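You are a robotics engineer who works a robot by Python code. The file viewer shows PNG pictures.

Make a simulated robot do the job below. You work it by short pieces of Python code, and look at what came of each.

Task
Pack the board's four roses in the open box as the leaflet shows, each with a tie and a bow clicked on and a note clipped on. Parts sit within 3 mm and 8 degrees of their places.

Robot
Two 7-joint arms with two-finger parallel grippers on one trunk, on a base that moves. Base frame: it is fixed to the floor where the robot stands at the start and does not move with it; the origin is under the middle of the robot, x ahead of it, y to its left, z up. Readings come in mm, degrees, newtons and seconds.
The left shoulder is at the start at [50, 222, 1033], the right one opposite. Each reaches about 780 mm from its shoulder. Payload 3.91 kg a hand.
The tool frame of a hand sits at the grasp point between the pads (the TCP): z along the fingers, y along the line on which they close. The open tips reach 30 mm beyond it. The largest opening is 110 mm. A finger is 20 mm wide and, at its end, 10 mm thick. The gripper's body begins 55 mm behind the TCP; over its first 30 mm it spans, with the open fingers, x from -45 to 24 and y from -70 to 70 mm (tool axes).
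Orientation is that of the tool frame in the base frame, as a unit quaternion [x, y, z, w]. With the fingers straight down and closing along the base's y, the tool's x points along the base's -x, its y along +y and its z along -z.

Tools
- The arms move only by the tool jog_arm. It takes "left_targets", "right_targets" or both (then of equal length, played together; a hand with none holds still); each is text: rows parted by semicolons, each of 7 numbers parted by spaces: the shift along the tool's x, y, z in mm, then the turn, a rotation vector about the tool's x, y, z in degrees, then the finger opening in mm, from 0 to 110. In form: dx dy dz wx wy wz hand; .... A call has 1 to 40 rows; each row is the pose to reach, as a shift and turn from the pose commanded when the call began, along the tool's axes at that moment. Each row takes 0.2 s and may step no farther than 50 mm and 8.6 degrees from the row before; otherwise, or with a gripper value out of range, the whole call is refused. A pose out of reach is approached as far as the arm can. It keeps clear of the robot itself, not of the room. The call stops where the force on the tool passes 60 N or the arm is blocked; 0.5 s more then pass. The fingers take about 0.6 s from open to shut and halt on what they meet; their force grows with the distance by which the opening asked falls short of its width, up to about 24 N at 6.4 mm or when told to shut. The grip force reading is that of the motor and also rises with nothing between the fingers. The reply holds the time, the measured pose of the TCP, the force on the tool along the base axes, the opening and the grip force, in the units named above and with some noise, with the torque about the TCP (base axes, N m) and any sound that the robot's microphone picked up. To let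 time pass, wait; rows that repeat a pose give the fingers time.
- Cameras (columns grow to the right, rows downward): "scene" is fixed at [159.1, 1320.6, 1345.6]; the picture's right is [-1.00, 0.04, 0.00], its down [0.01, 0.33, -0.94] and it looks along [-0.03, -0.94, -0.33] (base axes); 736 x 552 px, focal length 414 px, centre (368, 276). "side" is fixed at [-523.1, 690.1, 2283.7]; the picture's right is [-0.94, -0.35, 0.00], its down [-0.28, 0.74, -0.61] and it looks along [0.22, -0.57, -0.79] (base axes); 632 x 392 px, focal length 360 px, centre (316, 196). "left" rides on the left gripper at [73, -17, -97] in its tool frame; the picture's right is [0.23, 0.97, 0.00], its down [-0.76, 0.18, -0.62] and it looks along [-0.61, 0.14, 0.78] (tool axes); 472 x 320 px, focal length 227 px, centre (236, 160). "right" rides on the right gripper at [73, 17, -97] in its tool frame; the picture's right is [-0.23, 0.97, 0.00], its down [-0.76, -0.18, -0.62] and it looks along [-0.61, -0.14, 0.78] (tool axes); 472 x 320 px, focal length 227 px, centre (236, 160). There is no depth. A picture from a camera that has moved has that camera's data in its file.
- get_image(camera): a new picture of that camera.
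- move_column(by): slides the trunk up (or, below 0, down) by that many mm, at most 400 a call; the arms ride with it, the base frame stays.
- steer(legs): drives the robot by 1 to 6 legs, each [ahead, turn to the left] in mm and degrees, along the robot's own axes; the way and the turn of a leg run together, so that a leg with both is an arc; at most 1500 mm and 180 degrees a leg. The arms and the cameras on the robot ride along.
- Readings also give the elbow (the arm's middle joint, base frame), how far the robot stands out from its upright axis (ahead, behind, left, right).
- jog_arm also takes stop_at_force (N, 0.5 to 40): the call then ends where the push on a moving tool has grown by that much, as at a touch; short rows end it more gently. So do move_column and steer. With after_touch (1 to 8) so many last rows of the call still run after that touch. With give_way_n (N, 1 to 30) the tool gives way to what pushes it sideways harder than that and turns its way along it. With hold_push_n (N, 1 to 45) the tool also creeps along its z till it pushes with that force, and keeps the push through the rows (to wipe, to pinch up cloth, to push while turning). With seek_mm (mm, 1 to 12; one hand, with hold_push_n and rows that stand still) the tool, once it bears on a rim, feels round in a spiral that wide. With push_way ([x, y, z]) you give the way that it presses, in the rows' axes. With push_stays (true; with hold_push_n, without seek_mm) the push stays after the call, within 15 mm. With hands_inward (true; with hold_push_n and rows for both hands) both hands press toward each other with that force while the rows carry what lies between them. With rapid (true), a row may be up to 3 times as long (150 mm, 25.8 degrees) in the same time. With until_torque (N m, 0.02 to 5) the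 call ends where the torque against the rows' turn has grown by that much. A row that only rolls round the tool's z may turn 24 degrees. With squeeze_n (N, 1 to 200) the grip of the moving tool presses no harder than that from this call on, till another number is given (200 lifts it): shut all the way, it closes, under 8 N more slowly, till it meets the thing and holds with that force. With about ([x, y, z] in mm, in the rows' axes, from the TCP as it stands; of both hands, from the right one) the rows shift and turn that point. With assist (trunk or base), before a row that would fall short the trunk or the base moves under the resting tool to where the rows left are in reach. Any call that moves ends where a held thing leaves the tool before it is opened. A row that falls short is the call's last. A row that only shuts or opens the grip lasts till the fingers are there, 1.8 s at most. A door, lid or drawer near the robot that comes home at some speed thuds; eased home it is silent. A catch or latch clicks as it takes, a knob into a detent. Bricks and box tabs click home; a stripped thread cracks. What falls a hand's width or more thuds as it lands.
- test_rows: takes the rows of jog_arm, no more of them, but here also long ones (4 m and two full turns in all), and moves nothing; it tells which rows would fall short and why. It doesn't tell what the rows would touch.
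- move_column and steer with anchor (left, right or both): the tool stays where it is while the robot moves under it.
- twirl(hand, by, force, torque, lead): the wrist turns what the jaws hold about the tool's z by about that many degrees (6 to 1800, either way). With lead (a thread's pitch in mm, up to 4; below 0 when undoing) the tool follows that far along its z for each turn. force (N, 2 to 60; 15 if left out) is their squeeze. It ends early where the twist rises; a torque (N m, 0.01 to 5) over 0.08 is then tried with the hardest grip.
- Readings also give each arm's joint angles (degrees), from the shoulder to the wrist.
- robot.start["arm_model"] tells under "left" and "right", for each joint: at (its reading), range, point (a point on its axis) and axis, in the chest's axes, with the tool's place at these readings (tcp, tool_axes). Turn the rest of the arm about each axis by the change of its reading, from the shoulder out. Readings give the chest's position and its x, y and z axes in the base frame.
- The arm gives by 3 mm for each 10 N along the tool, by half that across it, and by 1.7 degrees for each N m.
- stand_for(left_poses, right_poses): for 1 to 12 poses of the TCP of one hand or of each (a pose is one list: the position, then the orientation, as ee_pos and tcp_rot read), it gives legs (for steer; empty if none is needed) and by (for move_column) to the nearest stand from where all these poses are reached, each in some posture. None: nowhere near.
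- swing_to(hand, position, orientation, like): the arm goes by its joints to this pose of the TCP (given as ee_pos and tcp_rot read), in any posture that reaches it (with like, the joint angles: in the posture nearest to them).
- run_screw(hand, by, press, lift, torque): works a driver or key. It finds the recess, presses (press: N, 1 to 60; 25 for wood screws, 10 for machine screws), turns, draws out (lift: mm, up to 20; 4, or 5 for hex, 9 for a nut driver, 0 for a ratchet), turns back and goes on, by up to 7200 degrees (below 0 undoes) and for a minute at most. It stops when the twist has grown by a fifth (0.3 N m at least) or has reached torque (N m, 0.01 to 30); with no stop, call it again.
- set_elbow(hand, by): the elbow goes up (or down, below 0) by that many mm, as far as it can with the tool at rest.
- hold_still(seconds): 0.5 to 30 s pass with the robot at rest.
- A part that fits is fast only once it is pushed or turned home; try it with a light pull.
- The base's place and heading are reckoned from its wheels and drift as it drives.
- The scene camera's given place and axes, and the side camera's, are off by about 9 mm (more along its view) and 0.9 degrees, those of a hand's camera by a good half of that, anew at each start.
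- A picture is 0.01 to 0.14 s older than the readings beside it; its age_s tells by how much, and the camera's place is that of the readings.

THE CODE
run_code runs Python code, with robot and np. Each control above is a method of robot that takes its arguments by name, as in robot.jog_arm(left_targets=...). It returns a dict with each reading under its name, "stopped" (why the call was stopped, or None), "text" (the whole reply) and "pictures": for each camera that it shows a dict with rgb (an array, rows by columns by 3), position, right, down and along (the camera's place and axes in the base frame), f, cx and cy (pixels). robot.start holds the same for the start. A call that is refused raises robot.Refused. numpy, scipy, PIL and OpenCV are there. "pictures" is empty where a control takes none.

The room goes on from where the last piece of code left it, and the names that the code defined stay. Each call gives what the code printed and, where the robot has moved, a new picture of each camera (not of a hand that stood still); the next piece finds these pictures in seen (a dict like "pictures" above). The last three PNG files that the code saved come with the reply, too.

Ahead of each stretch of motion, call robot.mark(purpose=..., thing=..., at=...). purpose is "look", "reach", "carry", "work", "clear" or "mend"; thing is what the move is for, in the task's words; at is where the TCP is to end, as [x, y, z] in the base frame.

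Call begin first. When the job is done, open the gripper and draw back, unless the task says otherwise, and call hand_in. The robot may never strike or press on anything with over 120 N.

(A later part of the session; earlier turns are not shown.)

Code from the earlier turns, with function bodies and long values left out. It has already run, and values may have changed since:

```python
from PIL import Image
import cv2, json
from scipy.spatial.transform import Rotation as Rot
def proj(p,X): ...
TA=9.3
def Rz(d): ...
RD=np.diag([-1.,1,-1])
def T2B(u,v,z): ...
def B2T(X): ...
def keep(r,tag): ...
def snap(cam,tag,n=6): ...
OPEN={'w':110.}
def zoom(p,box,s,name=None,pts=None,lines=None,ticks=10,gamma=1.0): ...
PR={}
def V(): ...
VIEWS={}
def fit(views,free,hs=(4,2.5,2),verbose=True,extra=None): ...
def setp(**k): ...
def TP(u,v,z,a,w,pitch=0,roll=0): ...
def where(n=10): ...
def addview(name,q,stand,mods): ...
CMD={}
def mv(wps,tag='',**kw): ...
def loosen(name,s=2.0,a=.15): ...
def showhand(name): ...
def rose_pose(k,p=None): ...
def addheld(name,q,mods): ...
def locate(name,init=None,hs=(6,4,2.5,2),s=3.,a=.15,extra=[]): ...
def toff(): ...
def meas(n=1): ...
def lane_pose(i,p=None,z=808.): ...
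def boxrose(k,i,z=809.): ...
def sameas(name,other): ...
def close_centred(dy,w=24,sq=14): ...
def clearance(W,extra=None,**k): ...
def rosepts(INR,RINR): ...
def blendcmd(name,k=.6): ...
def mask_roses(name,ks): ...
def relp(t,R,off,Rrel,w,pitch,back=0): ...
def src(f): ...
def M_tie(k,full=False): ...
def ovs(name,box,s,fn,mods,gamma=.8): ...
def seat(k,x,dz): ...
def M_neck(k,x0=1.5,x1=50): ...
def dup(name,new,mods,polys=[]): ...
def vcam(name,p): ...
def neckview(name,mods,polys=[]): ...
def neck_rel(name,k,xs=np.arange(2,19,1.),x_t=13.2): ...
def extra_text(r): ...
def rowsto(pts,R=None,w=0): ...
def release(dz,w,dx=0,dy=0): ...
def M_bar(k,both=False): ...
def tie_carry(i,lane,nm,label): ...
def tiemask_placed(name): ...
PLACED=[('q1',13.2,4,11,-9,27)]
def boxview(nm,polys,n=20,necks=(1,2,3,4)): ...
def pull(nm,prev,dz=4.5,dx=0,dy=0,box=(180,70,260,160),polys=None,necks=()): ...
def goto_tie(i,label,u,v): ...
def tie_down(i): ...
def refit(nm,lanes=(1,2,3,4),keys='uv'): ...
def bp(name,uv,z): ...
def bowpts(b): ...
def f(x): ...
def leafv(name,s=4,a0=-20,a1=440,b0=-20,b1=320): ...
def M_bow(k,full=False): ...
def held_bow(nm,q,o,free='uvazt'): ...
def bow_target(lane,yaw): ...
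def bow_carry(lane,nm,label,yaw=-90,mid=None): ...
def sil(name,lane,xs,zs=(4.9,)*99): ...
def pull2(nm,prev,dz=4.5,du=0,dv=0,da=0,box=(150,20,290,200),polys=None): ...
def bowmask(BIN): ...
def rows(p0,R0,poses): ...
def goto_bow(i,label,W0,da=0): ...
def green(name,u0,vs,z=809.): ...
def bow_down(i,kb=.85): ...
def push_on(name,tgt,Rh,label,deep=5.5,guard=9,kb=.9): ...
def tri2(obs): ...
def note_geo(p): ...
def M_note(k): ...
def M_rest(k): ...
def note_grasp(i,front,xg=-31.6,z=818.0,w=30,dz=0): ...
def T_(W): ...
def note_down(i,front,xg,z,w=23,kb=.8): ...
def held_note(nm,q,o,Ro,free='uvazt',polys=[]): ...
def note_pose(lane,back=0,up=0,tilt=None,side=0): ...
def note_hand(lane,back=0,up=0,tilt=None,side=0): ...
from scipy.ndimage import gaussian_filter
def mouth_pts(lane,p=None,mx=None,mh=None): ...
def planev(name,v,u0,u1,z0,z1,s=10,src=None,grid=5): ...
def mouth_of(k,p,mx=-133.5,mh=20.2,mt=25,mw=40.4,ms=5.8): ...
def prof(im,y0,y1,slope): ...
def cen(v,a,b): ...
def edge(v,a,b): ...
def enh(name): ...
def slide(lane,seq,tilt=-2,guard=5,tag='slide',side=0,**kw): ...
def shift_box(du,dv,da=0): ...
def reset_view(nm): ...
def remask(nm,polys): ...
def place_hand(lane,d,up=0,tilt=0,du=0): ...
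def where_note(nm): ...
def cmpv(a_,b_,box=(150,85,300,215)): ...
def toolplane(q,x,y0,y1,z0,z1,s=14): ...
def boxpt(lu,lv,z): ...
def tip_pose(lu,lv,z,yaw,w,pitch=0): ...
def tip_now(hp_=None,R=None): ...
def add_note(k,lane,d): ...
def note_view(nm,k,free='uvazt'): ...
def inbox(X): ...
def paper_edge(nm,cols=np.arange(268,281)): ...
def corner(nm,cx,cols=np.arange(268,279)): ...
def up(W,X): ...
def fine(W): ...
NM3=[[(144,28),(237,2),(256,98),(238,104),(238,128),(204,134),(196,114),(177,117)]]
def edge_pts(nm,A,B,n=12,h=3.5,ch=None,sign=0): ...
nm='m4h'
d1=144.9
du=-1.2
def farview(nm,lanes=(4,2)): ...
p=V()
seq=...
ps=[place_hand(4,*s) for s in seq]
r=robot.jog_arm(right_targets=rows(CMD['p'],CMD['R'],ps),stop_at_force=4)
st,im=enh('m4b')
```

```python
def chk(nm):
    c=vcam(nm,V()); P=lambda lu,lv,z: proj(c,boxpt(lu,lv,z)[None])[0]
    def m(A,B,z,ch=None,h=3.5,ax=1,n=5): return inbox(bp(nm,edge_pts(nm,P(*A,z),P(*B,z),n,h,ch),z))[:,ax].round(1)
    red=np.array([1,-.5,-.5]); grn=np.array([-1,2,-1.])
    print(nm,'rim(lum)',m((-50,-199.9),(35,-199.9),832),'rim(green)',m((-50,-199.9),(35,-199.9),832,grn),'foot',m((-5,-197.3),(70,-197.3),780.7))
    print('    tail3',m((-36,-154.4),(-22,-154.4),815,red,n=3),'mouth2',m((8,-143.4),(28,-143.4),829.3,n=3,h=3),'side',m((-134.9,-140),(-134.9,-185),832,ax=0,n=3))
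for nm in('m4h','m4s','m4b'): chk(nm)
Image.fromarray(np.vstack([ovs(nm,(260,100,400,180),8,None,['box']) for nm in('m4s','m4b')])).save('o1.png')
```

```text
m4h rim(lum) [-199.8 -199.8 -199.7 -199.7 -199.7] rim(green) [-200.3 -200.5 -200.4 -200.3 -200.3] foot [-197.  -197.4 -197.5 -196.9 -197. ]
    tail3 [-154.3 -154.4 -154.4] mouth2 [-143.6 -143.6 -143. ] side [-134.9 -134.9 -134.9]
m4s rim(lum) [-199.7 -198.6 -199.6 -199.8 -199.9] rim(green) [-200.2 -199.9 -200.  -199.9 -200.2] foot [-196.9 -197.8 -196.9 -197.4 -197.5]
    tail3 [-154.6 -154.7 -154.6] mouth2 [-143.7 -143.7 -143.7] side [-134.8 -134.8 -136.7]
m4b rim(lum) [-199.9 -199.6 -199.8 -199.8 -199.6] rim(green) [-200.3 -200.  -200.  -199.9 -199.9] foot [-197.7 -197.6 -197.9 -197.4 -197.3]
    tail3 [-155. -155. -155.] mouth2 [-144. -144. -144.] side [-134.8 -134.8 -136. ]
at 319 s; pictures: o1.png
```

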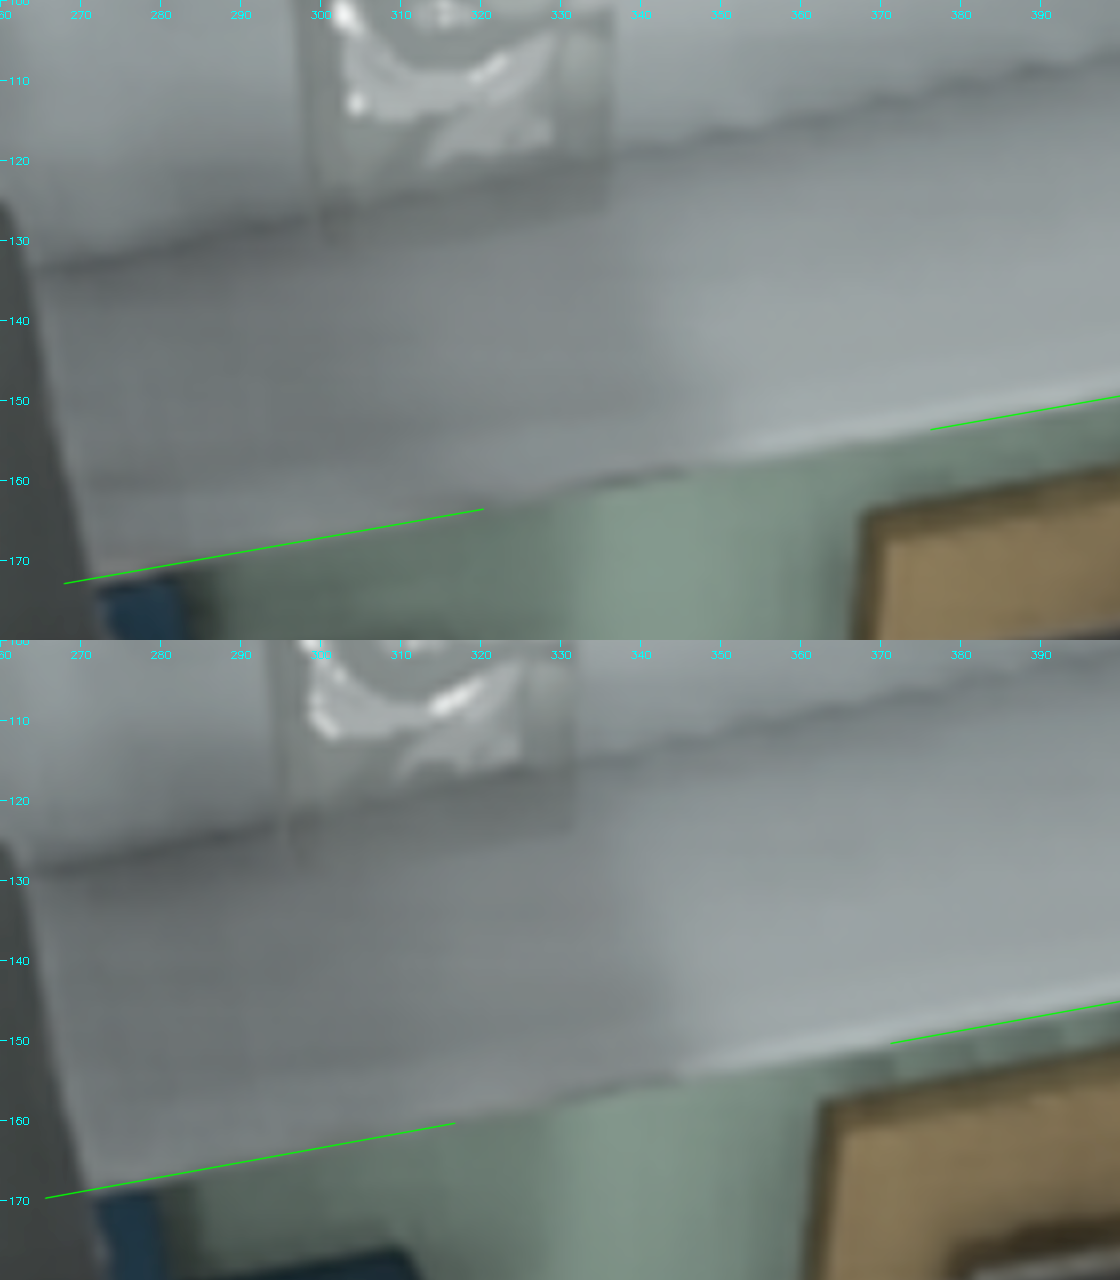

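```python
d=Rz(TA)@np.array([0,1.,0]); h=(CMD['p']+d*1.0,CMD['R'],0)
r=robot.jog_arm(right_targets=rows(CMD['p'],CMD['R'],[h,h,(h[0],h[1],22)])); CMD['p']=h[0]; OPEN['w']=22; keep(r,'home'); extra_text(r)
p=V(); setp(q4v=p['bv']-145.5+134.3,q4u=p['bu']-87.5)
q=farview('m4c'); chk('m4c'); note_view('m4c','P4')
st,im=enh('m4c'); zoom(st,(130,20,350,140),6,'o2.png',pts=proj(vcam('m4c',V()),mouth_pts(4)))
```

```text
home | stopped: None | t 319.8
  R [565.3, -549.2, 860.7] [0.648, 0.762, 0.012, -0.016] F [-0.1, -0.2, -0.2] T [-0.02, 0.0, 0.01] w 22.3 g 0.2 q [79.7, 124.2, -113.6, 67.6, -68.6, 64.4, -122.2]
['right_mean force: [-0.03, -0.18, -0.06]', 'stops so far: 1']

  m4c 93 med|e| 0.07 [-0.91 -0.66  0.11 -0.   -0.01 -0.01]
m4c hand [  66.12 -632.62  860.34] yaw -89.99 pitch -2.28 roll -0.03  cmd [  65.34 -633.04  859.89]
  block front in box: u -86.24 v -144.44 z 829.82  yaw 90.00 tilt 1.62 roll 0.03
m4c rim(lum) [-199.6 -198.4 -199.6 -199.7 -199.8] rim(green) [-200.3 -199.9 -200.  -199.9 -199.9] foot [-197.2 -197.4 -197.3 -197.3 -196.7]
    tail3 [-154.5 -154.4 -154.5] mouth2 [-143.4 -143.5 -143.3] side [-134.8 -134.8 -136. ]
P4u=65.50(0.09) P4v=-601.50(0.15) P4a=89.93(0.29) P4z=822.52(0.33) P4t=-3.65(0.86)
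  m4cn 69 med|e| 0.31 [-0.91 -0.66  0.11 -0.   -0.01 -0.01]
  P4 block front in box: u -86.21 v -147.04 z 827.14 yaw 89.92
at 320 s; pictures: scene, right, side, o1.png, o2.png
```

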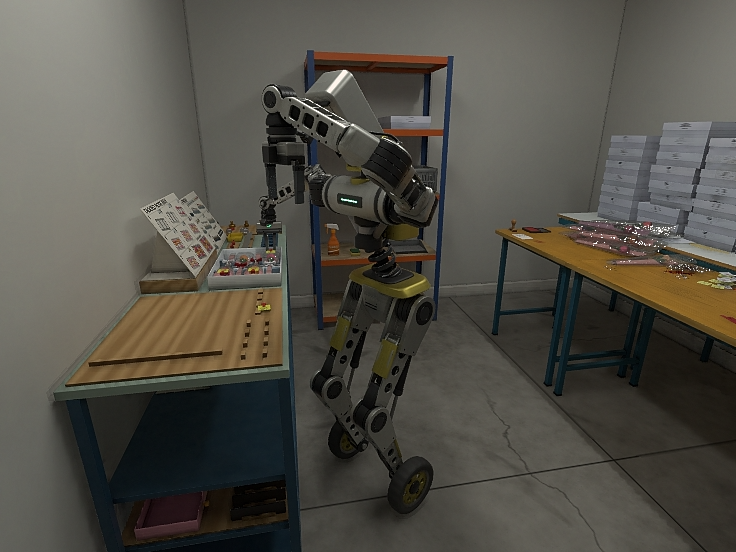

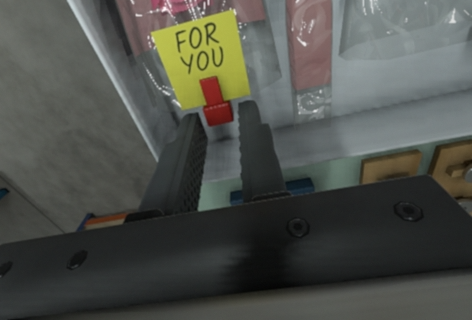

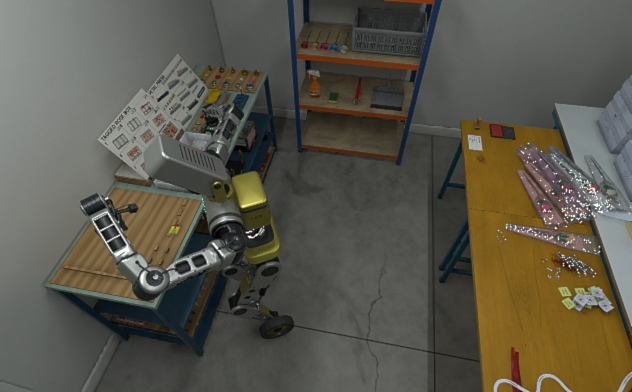

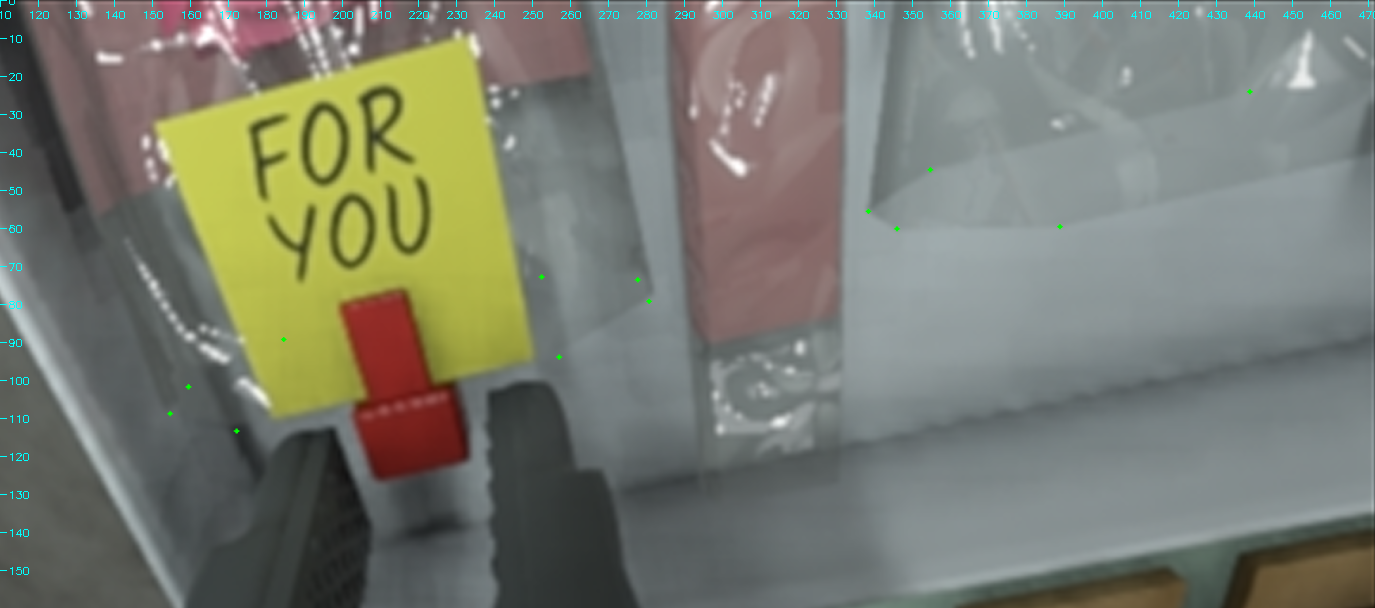

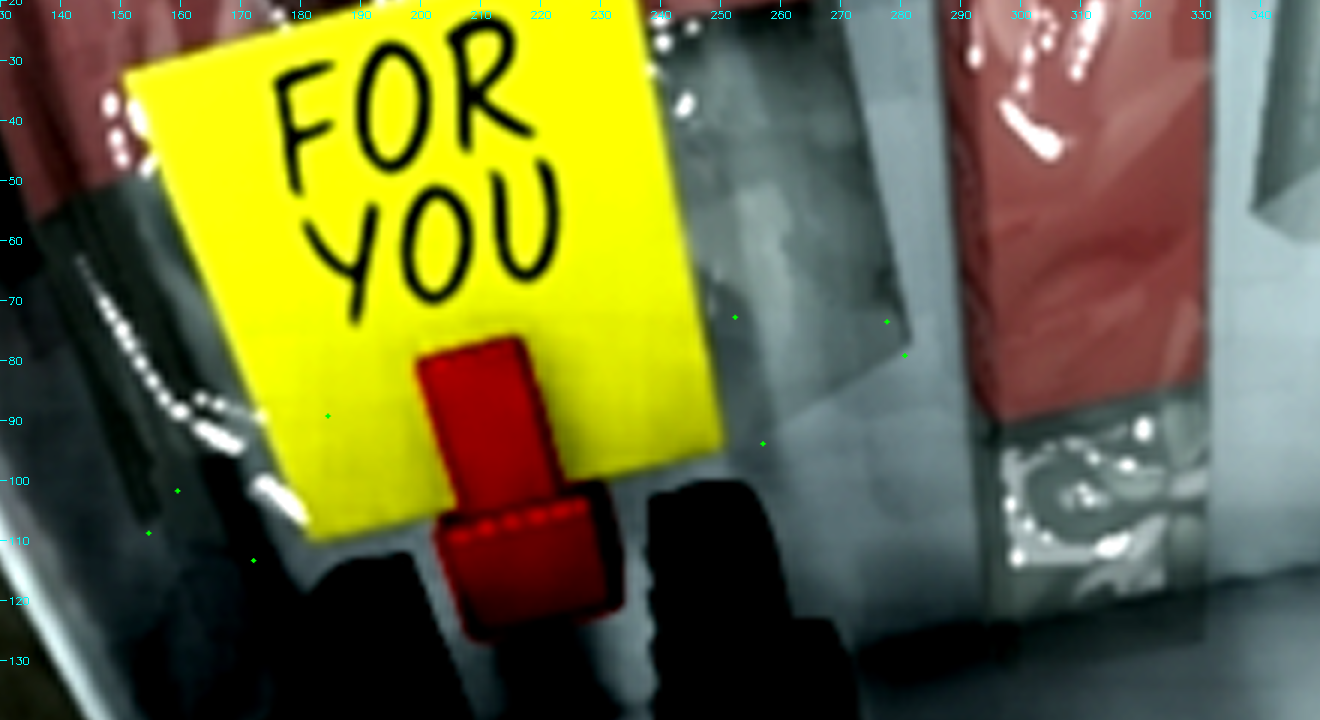

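```python
add_note('P4',4,144.5); setp(P4u=65.5); note_view('m4c','P4')
p=V(); setp(q4v=p['bv']-144.4+134.3,q4u=p['bu']-87.2); PLACED.append(('q4',-120,28,21,14,26))
blendcmd('m4c',.7)
c0=B2T(CMD['p']); G_,yaw,X=note_grasp(2,True,xg=-32.2,z=825.2,w=28,dz=24); print(B2T(G_[0]),yaw)
W=[(T2B(c0[0],c0[1]-1,c0[2]+30),CMD['R'],22),TP(68,-560,895,-90,26),TP(70,-235,886,-86,28),TP(71,-85,868,yaw,28),G_]
fine(W)
```

```text
P4u=65.57(0.09) P4v=-599.25(0.12) P4a=90.05(0.28) P4z=823.15(0.31) P4t=-1.07(0.70)
  m4cn 82 med|e| 0.25 [-0.91 -0.66  0.11 -0.   -0.01 -0.01]
  P4 block front in box: u -86.09 v -144.57 z 828.68 yaw 90.03
[ 71.59 -68.81 849.2 ] -85.15354894477971
10 every row is in reach
at 320 s; pictures: scene, side
```

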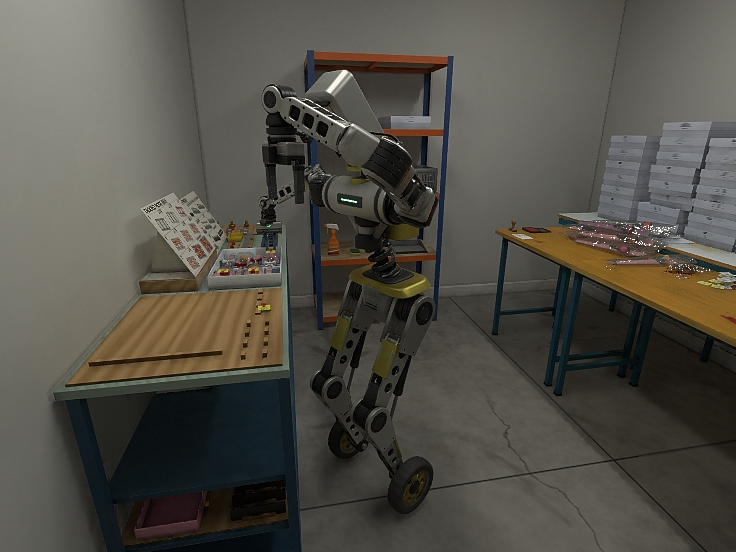

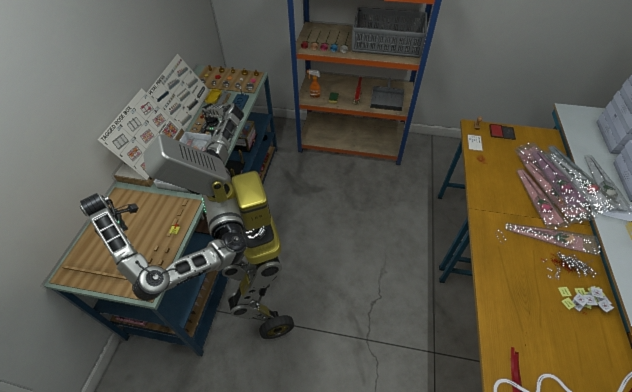

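```python
robot.mark(purpose='reach',thing='fourth note',at=[float(x) for x in G_[0]])
r=mv(W,'hover',rad=30)
q=snap('right','n2h',16); addview('n2h',q,'s3',['board','n2','Kr','K2r','K3r','K4r']); loosen('n2h',2,.12)
fit(['n2h'],['n2h_.'],hs=(5,3,2,1.5)); showhand('n2h')
ovs('n2h',(0,0,472,250),2.9,'o1.png',['board','n2','Kr','K2r','K3r','K4r'])
```

```text
hover | stopped: None | t 323.6
  R [481.3, 8.3, 848.7] [0.617, 0.787, 0.001, 0.0] F [-0.3, 0.4, 0.5] T [0.01, 0.01, 0.01] w 27.2 g 0.2 q [62.9, 65.9, -87.3, 131.0, -113.1, 80.7, 3.3]
   ["right joints allow a turn about the tool's z of: [170.0, -180.0]", 'stops so far: 1']
   at u,v,z [ 73.68 -68.25 849.64] yaw -85.33 pitch -0.12 roll 0.02

  n2h 154 med|e| 0.20 [ 0.38 -0.53 -0.35 -0.01 -0.02  0.05]
n2h hand [ 73.98 -68.83 849.28] yaw -85.27 pitch -0.11 roll 0.04  cmd [ 71.59 -68.81 849.2 ]
at 324 s; pictures: scene, right, side, o1.png
```

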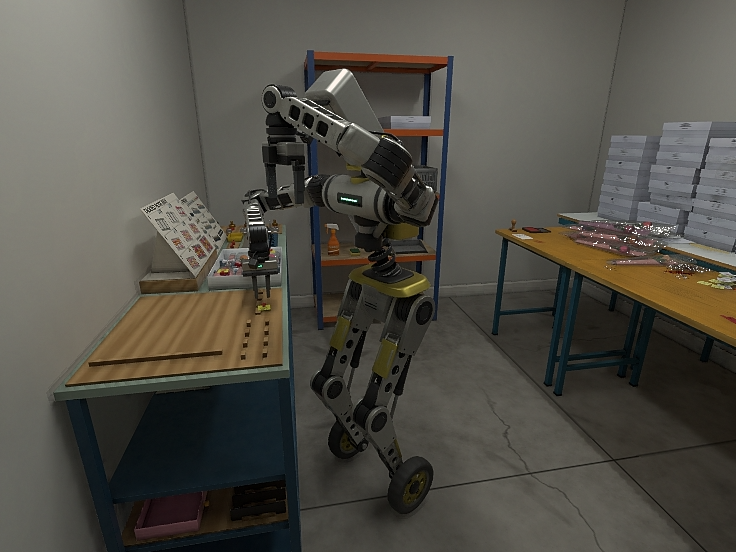

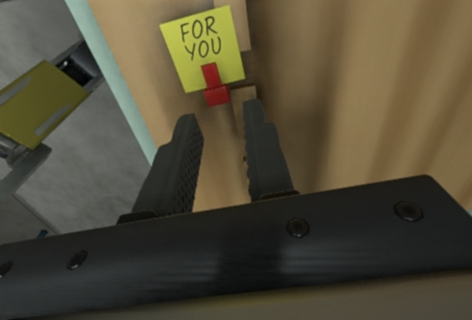

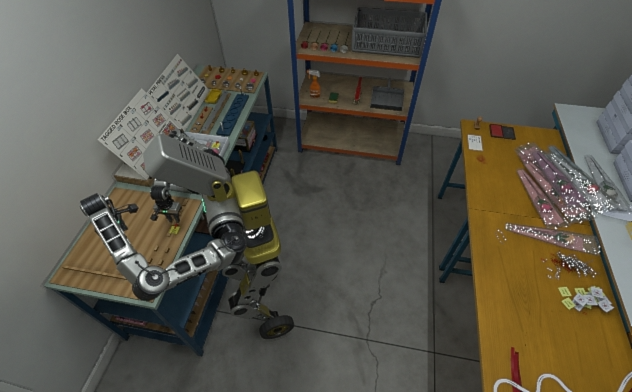

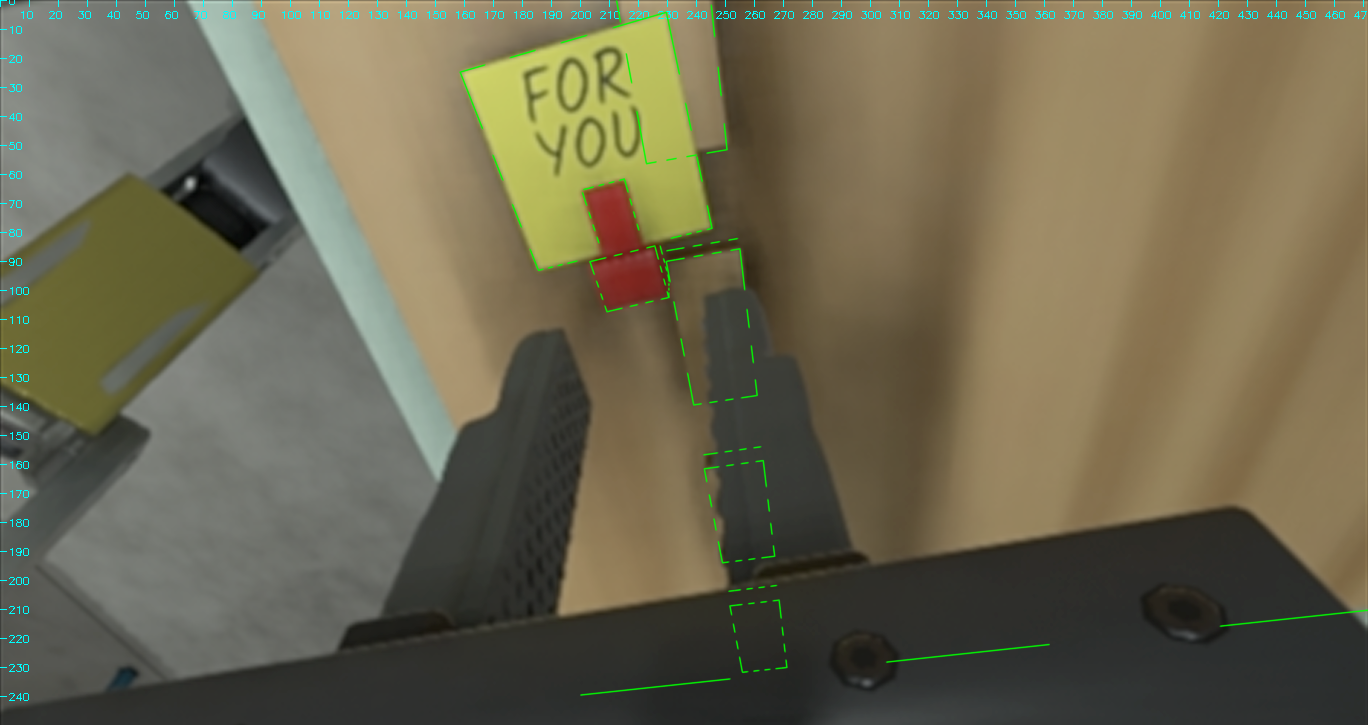

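```python
fit(['n2h'],['n2h_.','n2[uva]'],hs=(2,1.5,1.5))
t,R=rose_pose('n2'); print((t+R@[-26,0,10.34])[2],(t+R@[-20,0,6.83])[2],(t+R@[-26,0,0])[2])
o,Ro=note_down(2,True,-32.0,824.5,w=22,kb=.9)
ovs('n2g',(140,0,300,160),7,'o1.png',['n2','K2r','Kr'])
```

```text
n2u=68.70(0.11) n2v=-36.73(0.13) n2a=94.46(0.25)
  n2h 157 med|e| 0.24 [ 0.24 -0.6  -0.38  0.   -0.04  0.04]
795.6326544587365 792.186101576254 785.2932410952448
down | stopped: None | t 325.6
  R [480.3, 8.3, 824.3] [0.62, 0.785, 0.002, 0.0] F [0.4, -1.2, 1.4] T [-0.02, -0.02, 0.0] w 21.8 g 0.0 q [59.8, 64.6, -89.0, 128.9, -117.2, 78.0, 4.2]
['stops so far: 1']
   at u,v,z [ 71.49 -68.17 825.06] yaw -85.76 pitch -0.07 roll 0.18

  n2g 159 med|e| 0.22 [-0.16 -0.44 -0.63 -0.01 -0.03 -0.03]
n2g hand [ 71.26 -68.58 824.43] yaw -85.79 pitch -0.06 roll 0.21  cmd [ 71.19 -68.69 824.5 ]
note in hand [31.91 -0.36 38.89] [-179.74   -0.55    0.13]
at 326 s; pictures: scene, right, side, o1.png
```

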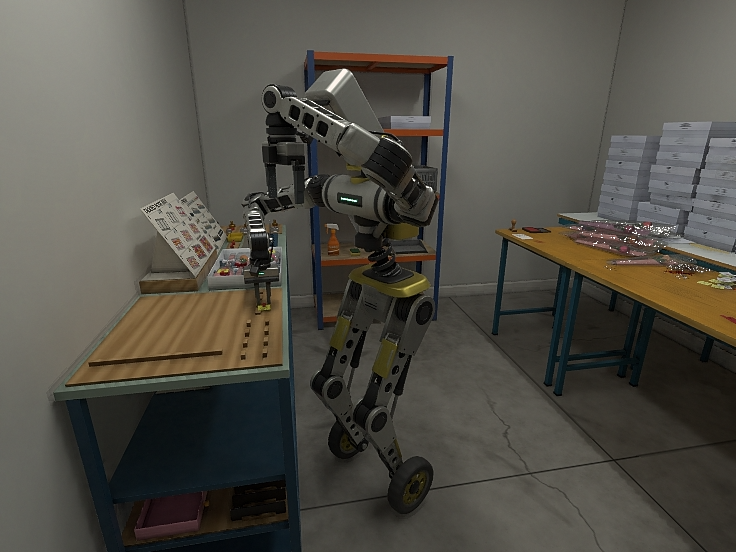

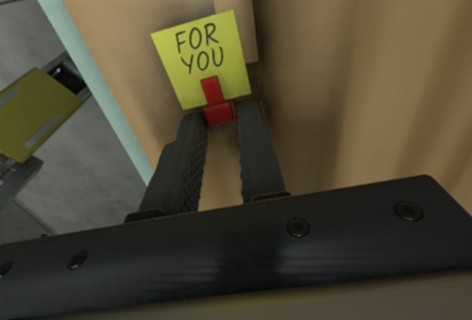

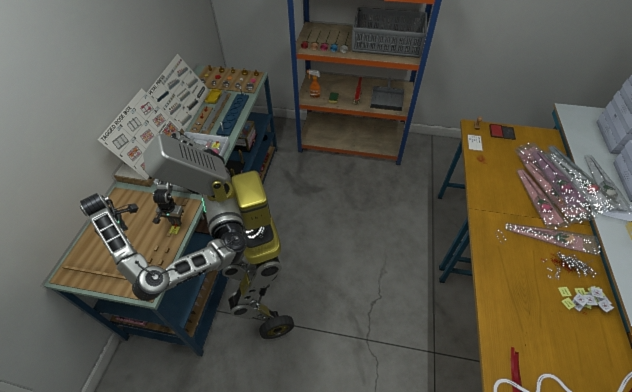

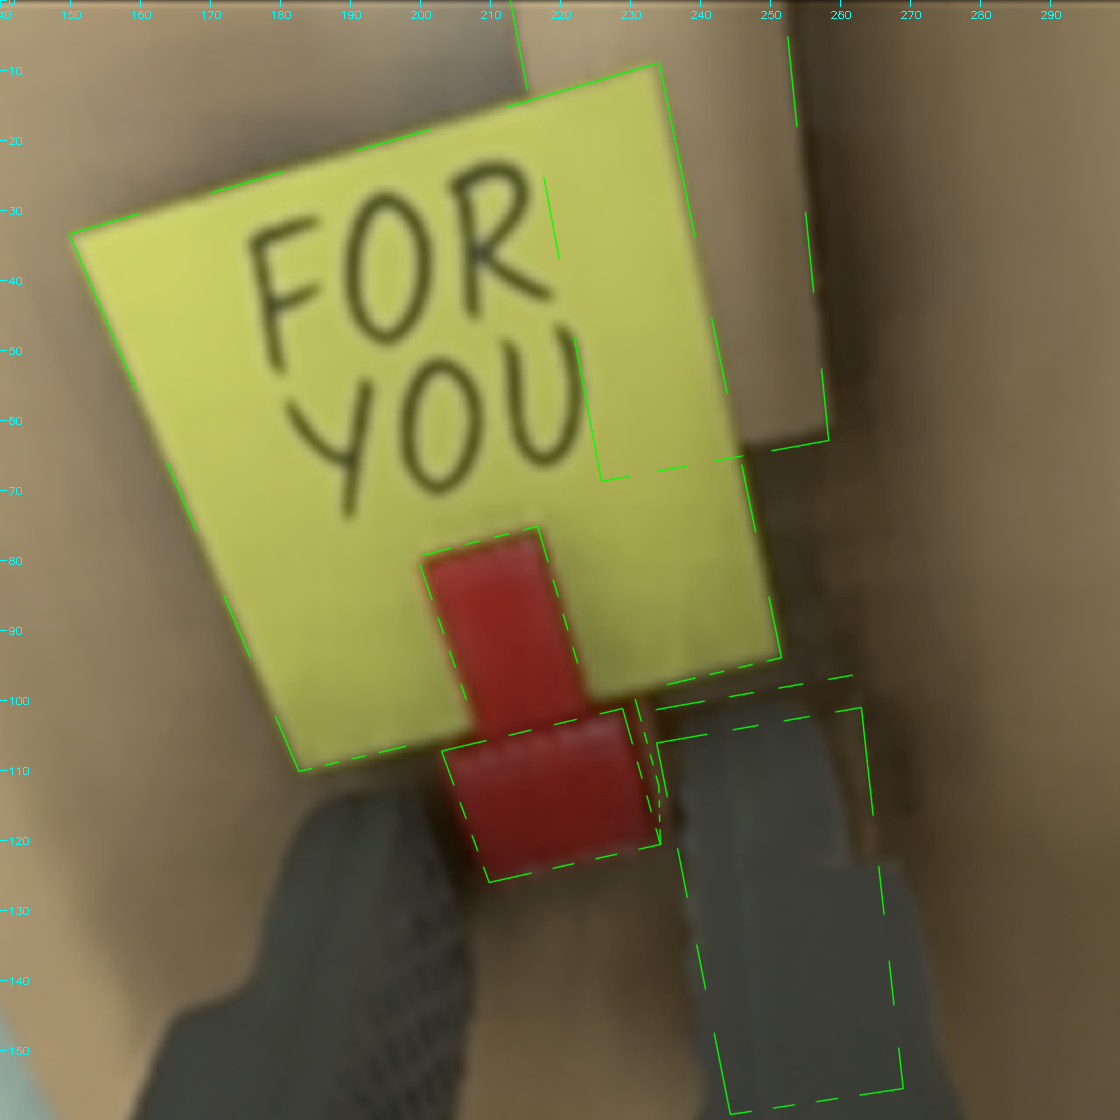

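```python
r=robot.jog_arm(right_targets='0 0 -0.3 0 0 0 0; 0 0 -0.3 0 0 0 0',squeeze_n=16); OPEN['w']=0; keep(r,'grip'); extra_text(r); CMD['p']=CMD['p']+[0,0,.3]
q=snap('right','n2c',16)
o,Ro=held_note('n2k',q,o,Ro); print(o,Rot.from_matrix(RD@Ro).as_euler('ZYX',degrees=True))
NIN,RNIN=o,Ro
ovs('n2k',(140,0,300,160),7,'o1.png',['M'])
H_=note_hand(2,20,8,-2); c0=B2T(CMD['p']); print(B2T(H_[0]))
W=[(T2B(c0[0],c0[1],c0[2]+35),CMD['R'],0),TP(100,-235,892,-87,0,0),TP(175,-612,898,-90,0,-1),(H_[0]+[0,0,22],H_[1],0),H_]
fine(W); fine(W+[note_hand(2,19,-1.5,-2)]); fine(W+[note_hand(2,29,-8,-2)])
for X in(40,60): fine(W[:2]+up(W[2:]+[note_hand(2,29,-8,-2)],X))
```

```text
grip | stopped: None | t 326.4
  R [480.2, 8.3, 824.3] [0.62, 0.785, 0.002, 0.0] F [0.3, -0.5, 0.0] T [0.03, -0.01, -0.04] w 15.2 g 15.0 q [59.8, 64.6, -89.0, 128.9, -117.2, 78.0, 4.2]
['stops so far: 1']
Mu=-31.91(0.12) Mv=-0.51(0.09) Ma=-180.06(0.26) Mz=-39.23(0.29) Mt=-1.12(0.68)
  n2k 82 med|e| 0.20 [0. 0. 0. 0. 0. 0.]
[31.91 -0.51 39.23] [179.94  -1.12   0.  ]
[ 182.68 -650.47  870.13]
11 every row is in reach
11 every row is in reach
11 every row is in reach
11 every row is in reach
11 every row is in reach
at 326 s; pictures: scene, right, side, o1.png
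```

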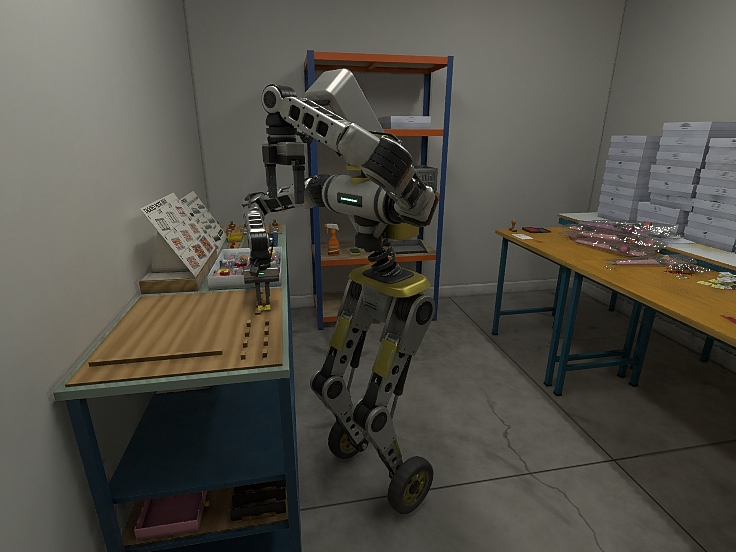

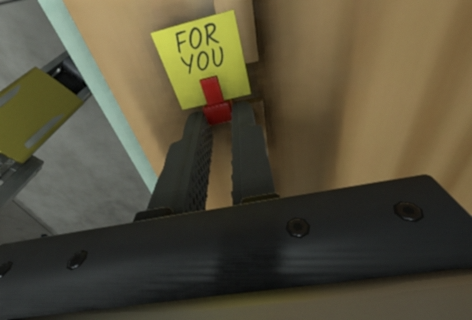

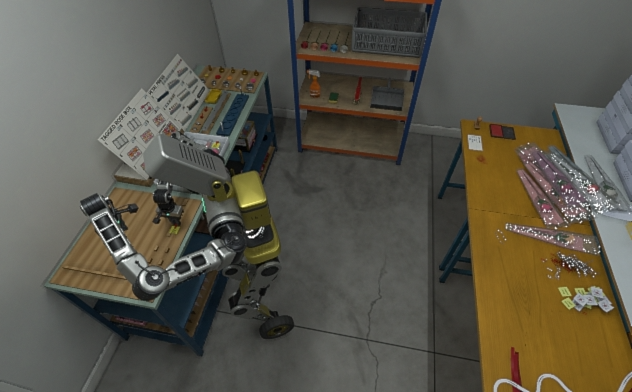

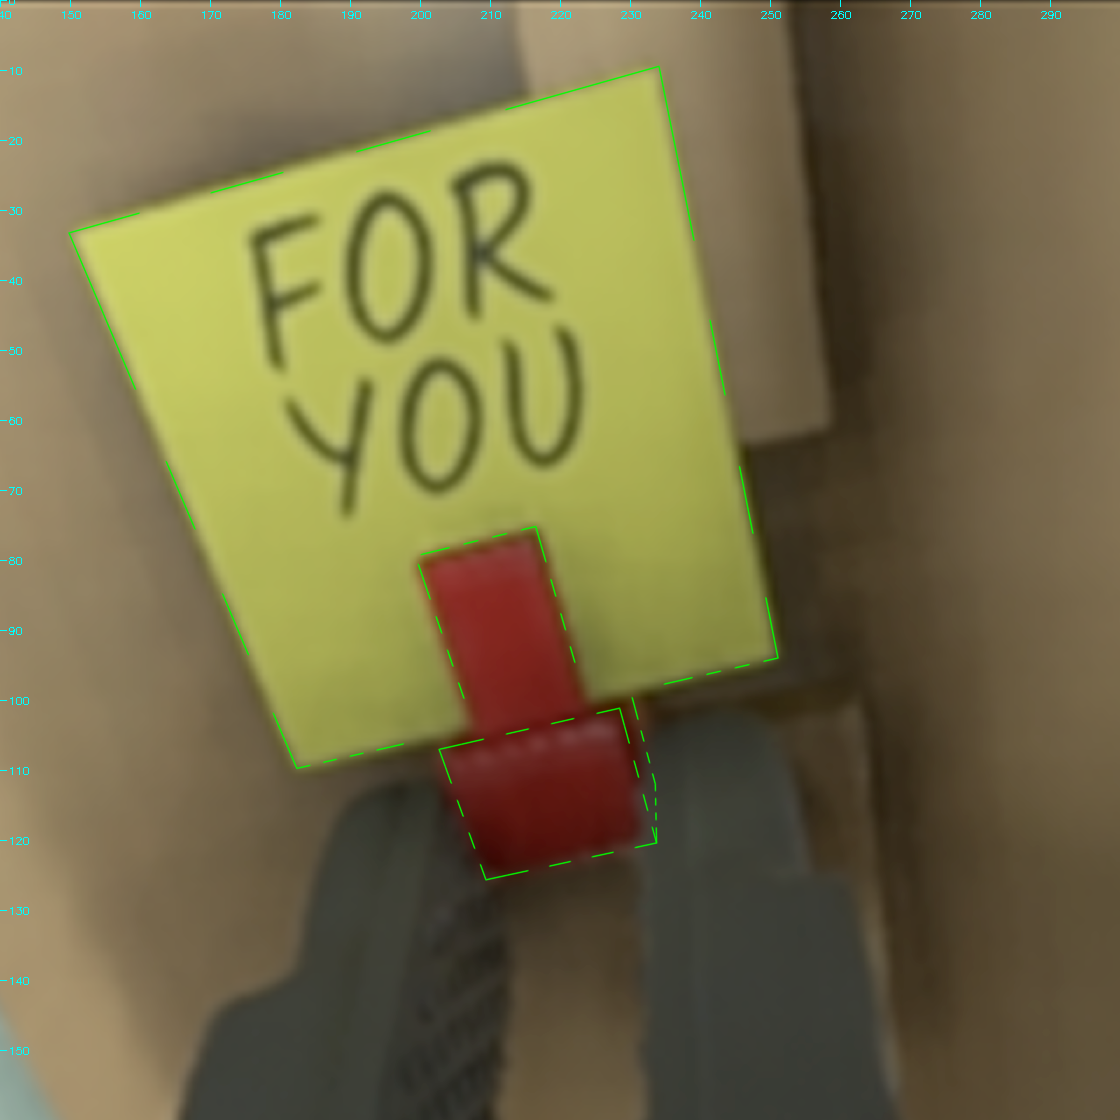

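```python
NIN=np.array([31.91,-.51,39.1]); RNIN=RD@Rot.from_euler('ZYX',[180,-.8,0],degrees=True).as_matrix()
H_=note_hand(2,20,7,-2); W[-2:]=[(H_[0]+[0,0,22],H_[1],0),H_]
robot.mark(purpose='carry',thing='fourth note',at=[float(x) for x in H_[0]])
r=mv(W,'carry',rad=35)
q=farview('m2h',(2,4))
ovs('m2h',(0,0,472,240),2.9,'o2.png',['box','G'])
o,Ro=held_note('n2l',q,NIN,RNIN); print(o,Rot.from_matrix(RD@Ro).as_euler('ZYX',degrees=True))
```

```text
carry | stopped: None | t 330.4
  R [681.8, -549.2, 869.7] [0.649, 0.761, 0.008, -0.008] F [0.0, -0.7, 0.7] T [0.0, -0.01, 0.04] w 15.2 g 15.0 q [77.7, 94.2, -129.5, 27.3, -40.2, 70.7, -135.4]
   ["right joints allow a turn about the tool's z of: [310.0, -40.0]", 'stops so far: 1']
   at u,v,z [ 181.63 -650.68  869.37] yaw -90.19 pitch -1.37 roll 0.06

  m2h 95 med|e| 0.10 [-0.22 -1.4   0.11 -0.   -0.02 -0.03]
m2h hand [ 181.19 -652.02  869.48] yaw -90.22 pitch -1.36 roll 0.07  cmd [ 182.65 -650.68  868.82]
  block front in box: u 29.08 v -164.65 z 836.30  yaw 89.76 tilt -2.16 roll -0.07
Mu=-32.04(0.12) Mv=-0.60(0.09) Ma=180.25(0.25) Mz=-39.43(0.31) Mt=-1.72(0.60)
  n2l 82 med|e| 0.32 [0. 0. 0. 0. 0. 0.]
[32.04 -0.6  39.43] [-179.75   -1.72    0.  ]
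at 330 s; pictures: scene, right, side, o1.png, o2.png
```

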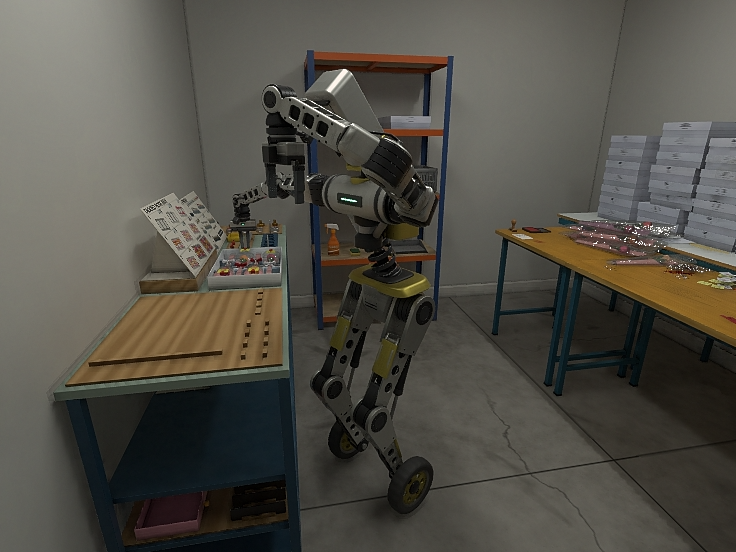

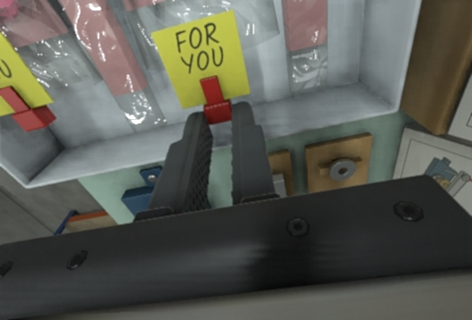

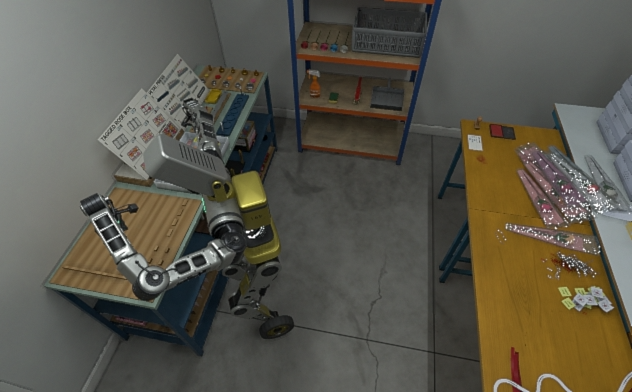

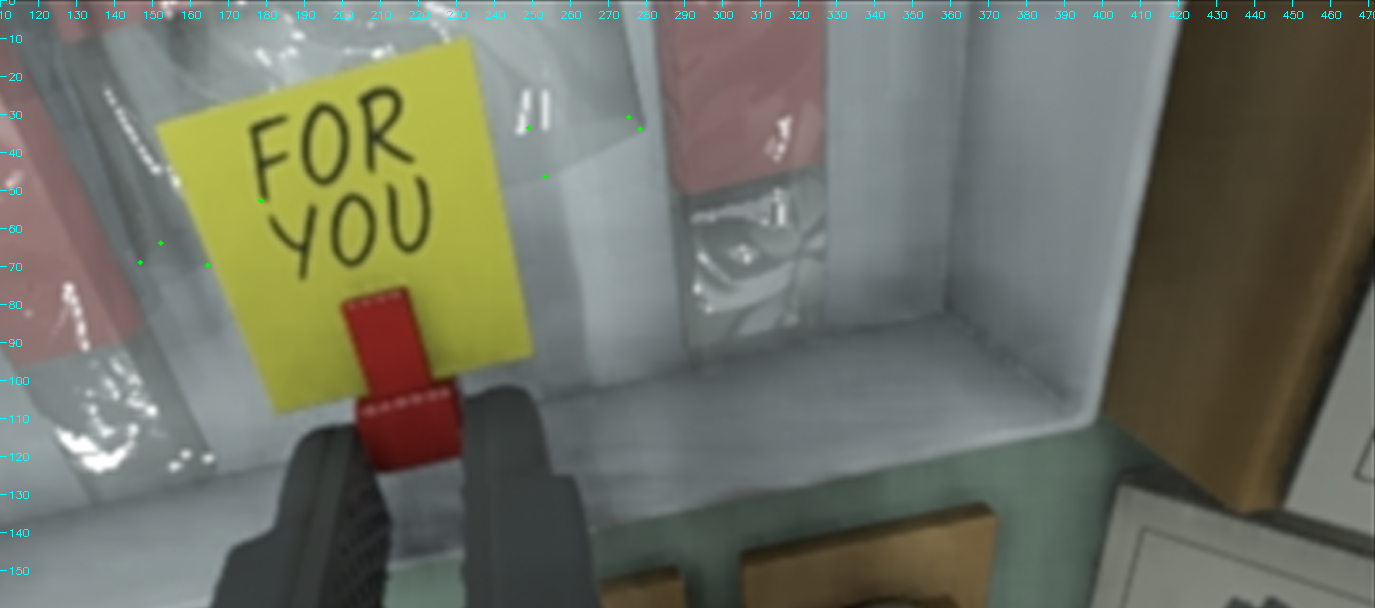

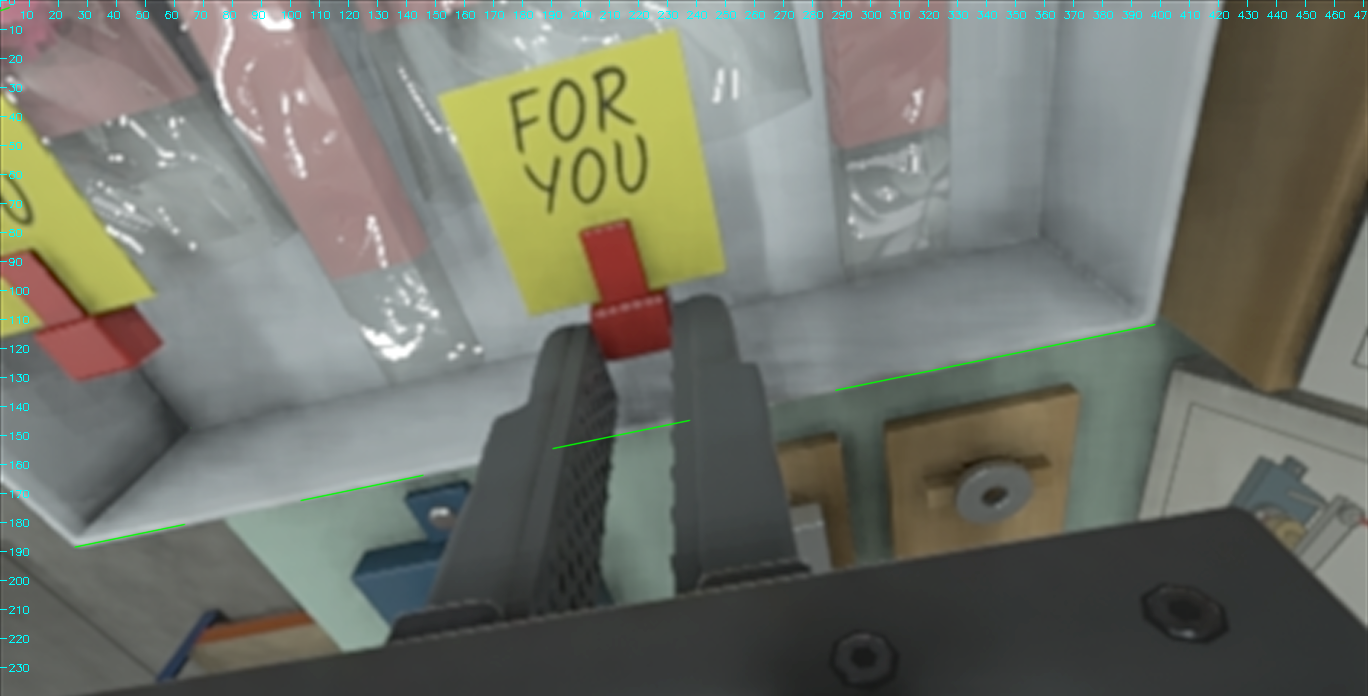

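```python
NIN=np.array([31.98,-.55,39.3]); RNIN=RD@Rot.from_euler('ZYX',[180.1,-1.2,0],degrees=True).as_matrix()
chk('m2h')
blendcmd('m2h',.85); d1=143.8; du=1.1
seq=[(d1+20,5),(d1+19.5,2.5),(d1+19,0),(d1+18,-1.4),(d1+15.5,-1.7),(d1+12.5,-1.7),(d1+9,-1.4),(d1+5.5,-1),(d1+2.6,-.8),(d1+.5,-.6)]
ps=[place_hand(2,d,u+(d-d1)*-.035,-2 if d>d1+8 else -1.2,du) for d,u in seq]
robot.mark(purpose='work',thing='fourth note',at=[float(x) for x in ps[-1][0]])
r=robot.jog_arm(right_targets=rows(CMD['p'],CMD['R'],ps),stop_at_force=3); keep(r,'slide'); extra_text(r); where()
CMD['p'],CMD['R']=(meas() if r['stopped'] else ps[-1][:2])
q=farview('m2s',(2,)); print(proj(vcam('m2s',V()),mouth_pts(2)).round(1))
st,im=enh('m2s'); zoom(st,(130,20,350,140),6,'o2.png',pts=proj(vcam('m2s',V()),mouth_pts(2)))
```

```text
m2h rim(lum) [-199.6 -199.9 -201.9 -201.8 -199.6] rim(green) [-200.1 -200.1 -200.3 -201.3 -200.3] foot [-194.7 -195.3 -194.8 -197.1 -197.4]
    tail3 [-154.4 -154.4 -154.4] mouth2 [-143.  -144.3 -142.7] side [-134.9 -134.9 -134.9]
slide | stopped: None | t 332.7
  R [679.3, -527.9, 862.0] [0.65, 0.76, -0.003, -0.001] F [0.5, -0.1, 0.1] T [-0.01, -0.01, 0.02] w 15.2 g 14.4 q [73.1, 100.1, -114.8, 42.4, -55.3, 66.1, -124.5]
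['stops so far: 1']
   at u,v,z [ 183.2  -629.66  862.37] yaw -90.22 pitch 0.05 roll -0.29

  m2s 100 med|e| 0.13 [-0.18 -0.61  0.   -0.02  0.01  0.02]
m2s hand [ 182.93 -630.24  862.37] yaw -90.20 pitch 0.06 roll -0.31  cmd [ 182.73 -630.92  862.5 ]
  block front in box: u 30.59 v -143.66 z 828.55  yaw 89.88 tilt -1.14 roll 0.31
[[174.3 110.2]
 [156.5 105.2]
 [161.   97.7]
 [185.7  84.6]
 [253.8  67.7]
 [279.3  68.9]
 [282.4  75.1]
 [258.9  90.6]]
at 333 s; pictures: scene, right, side, o1.png, o2.png
```

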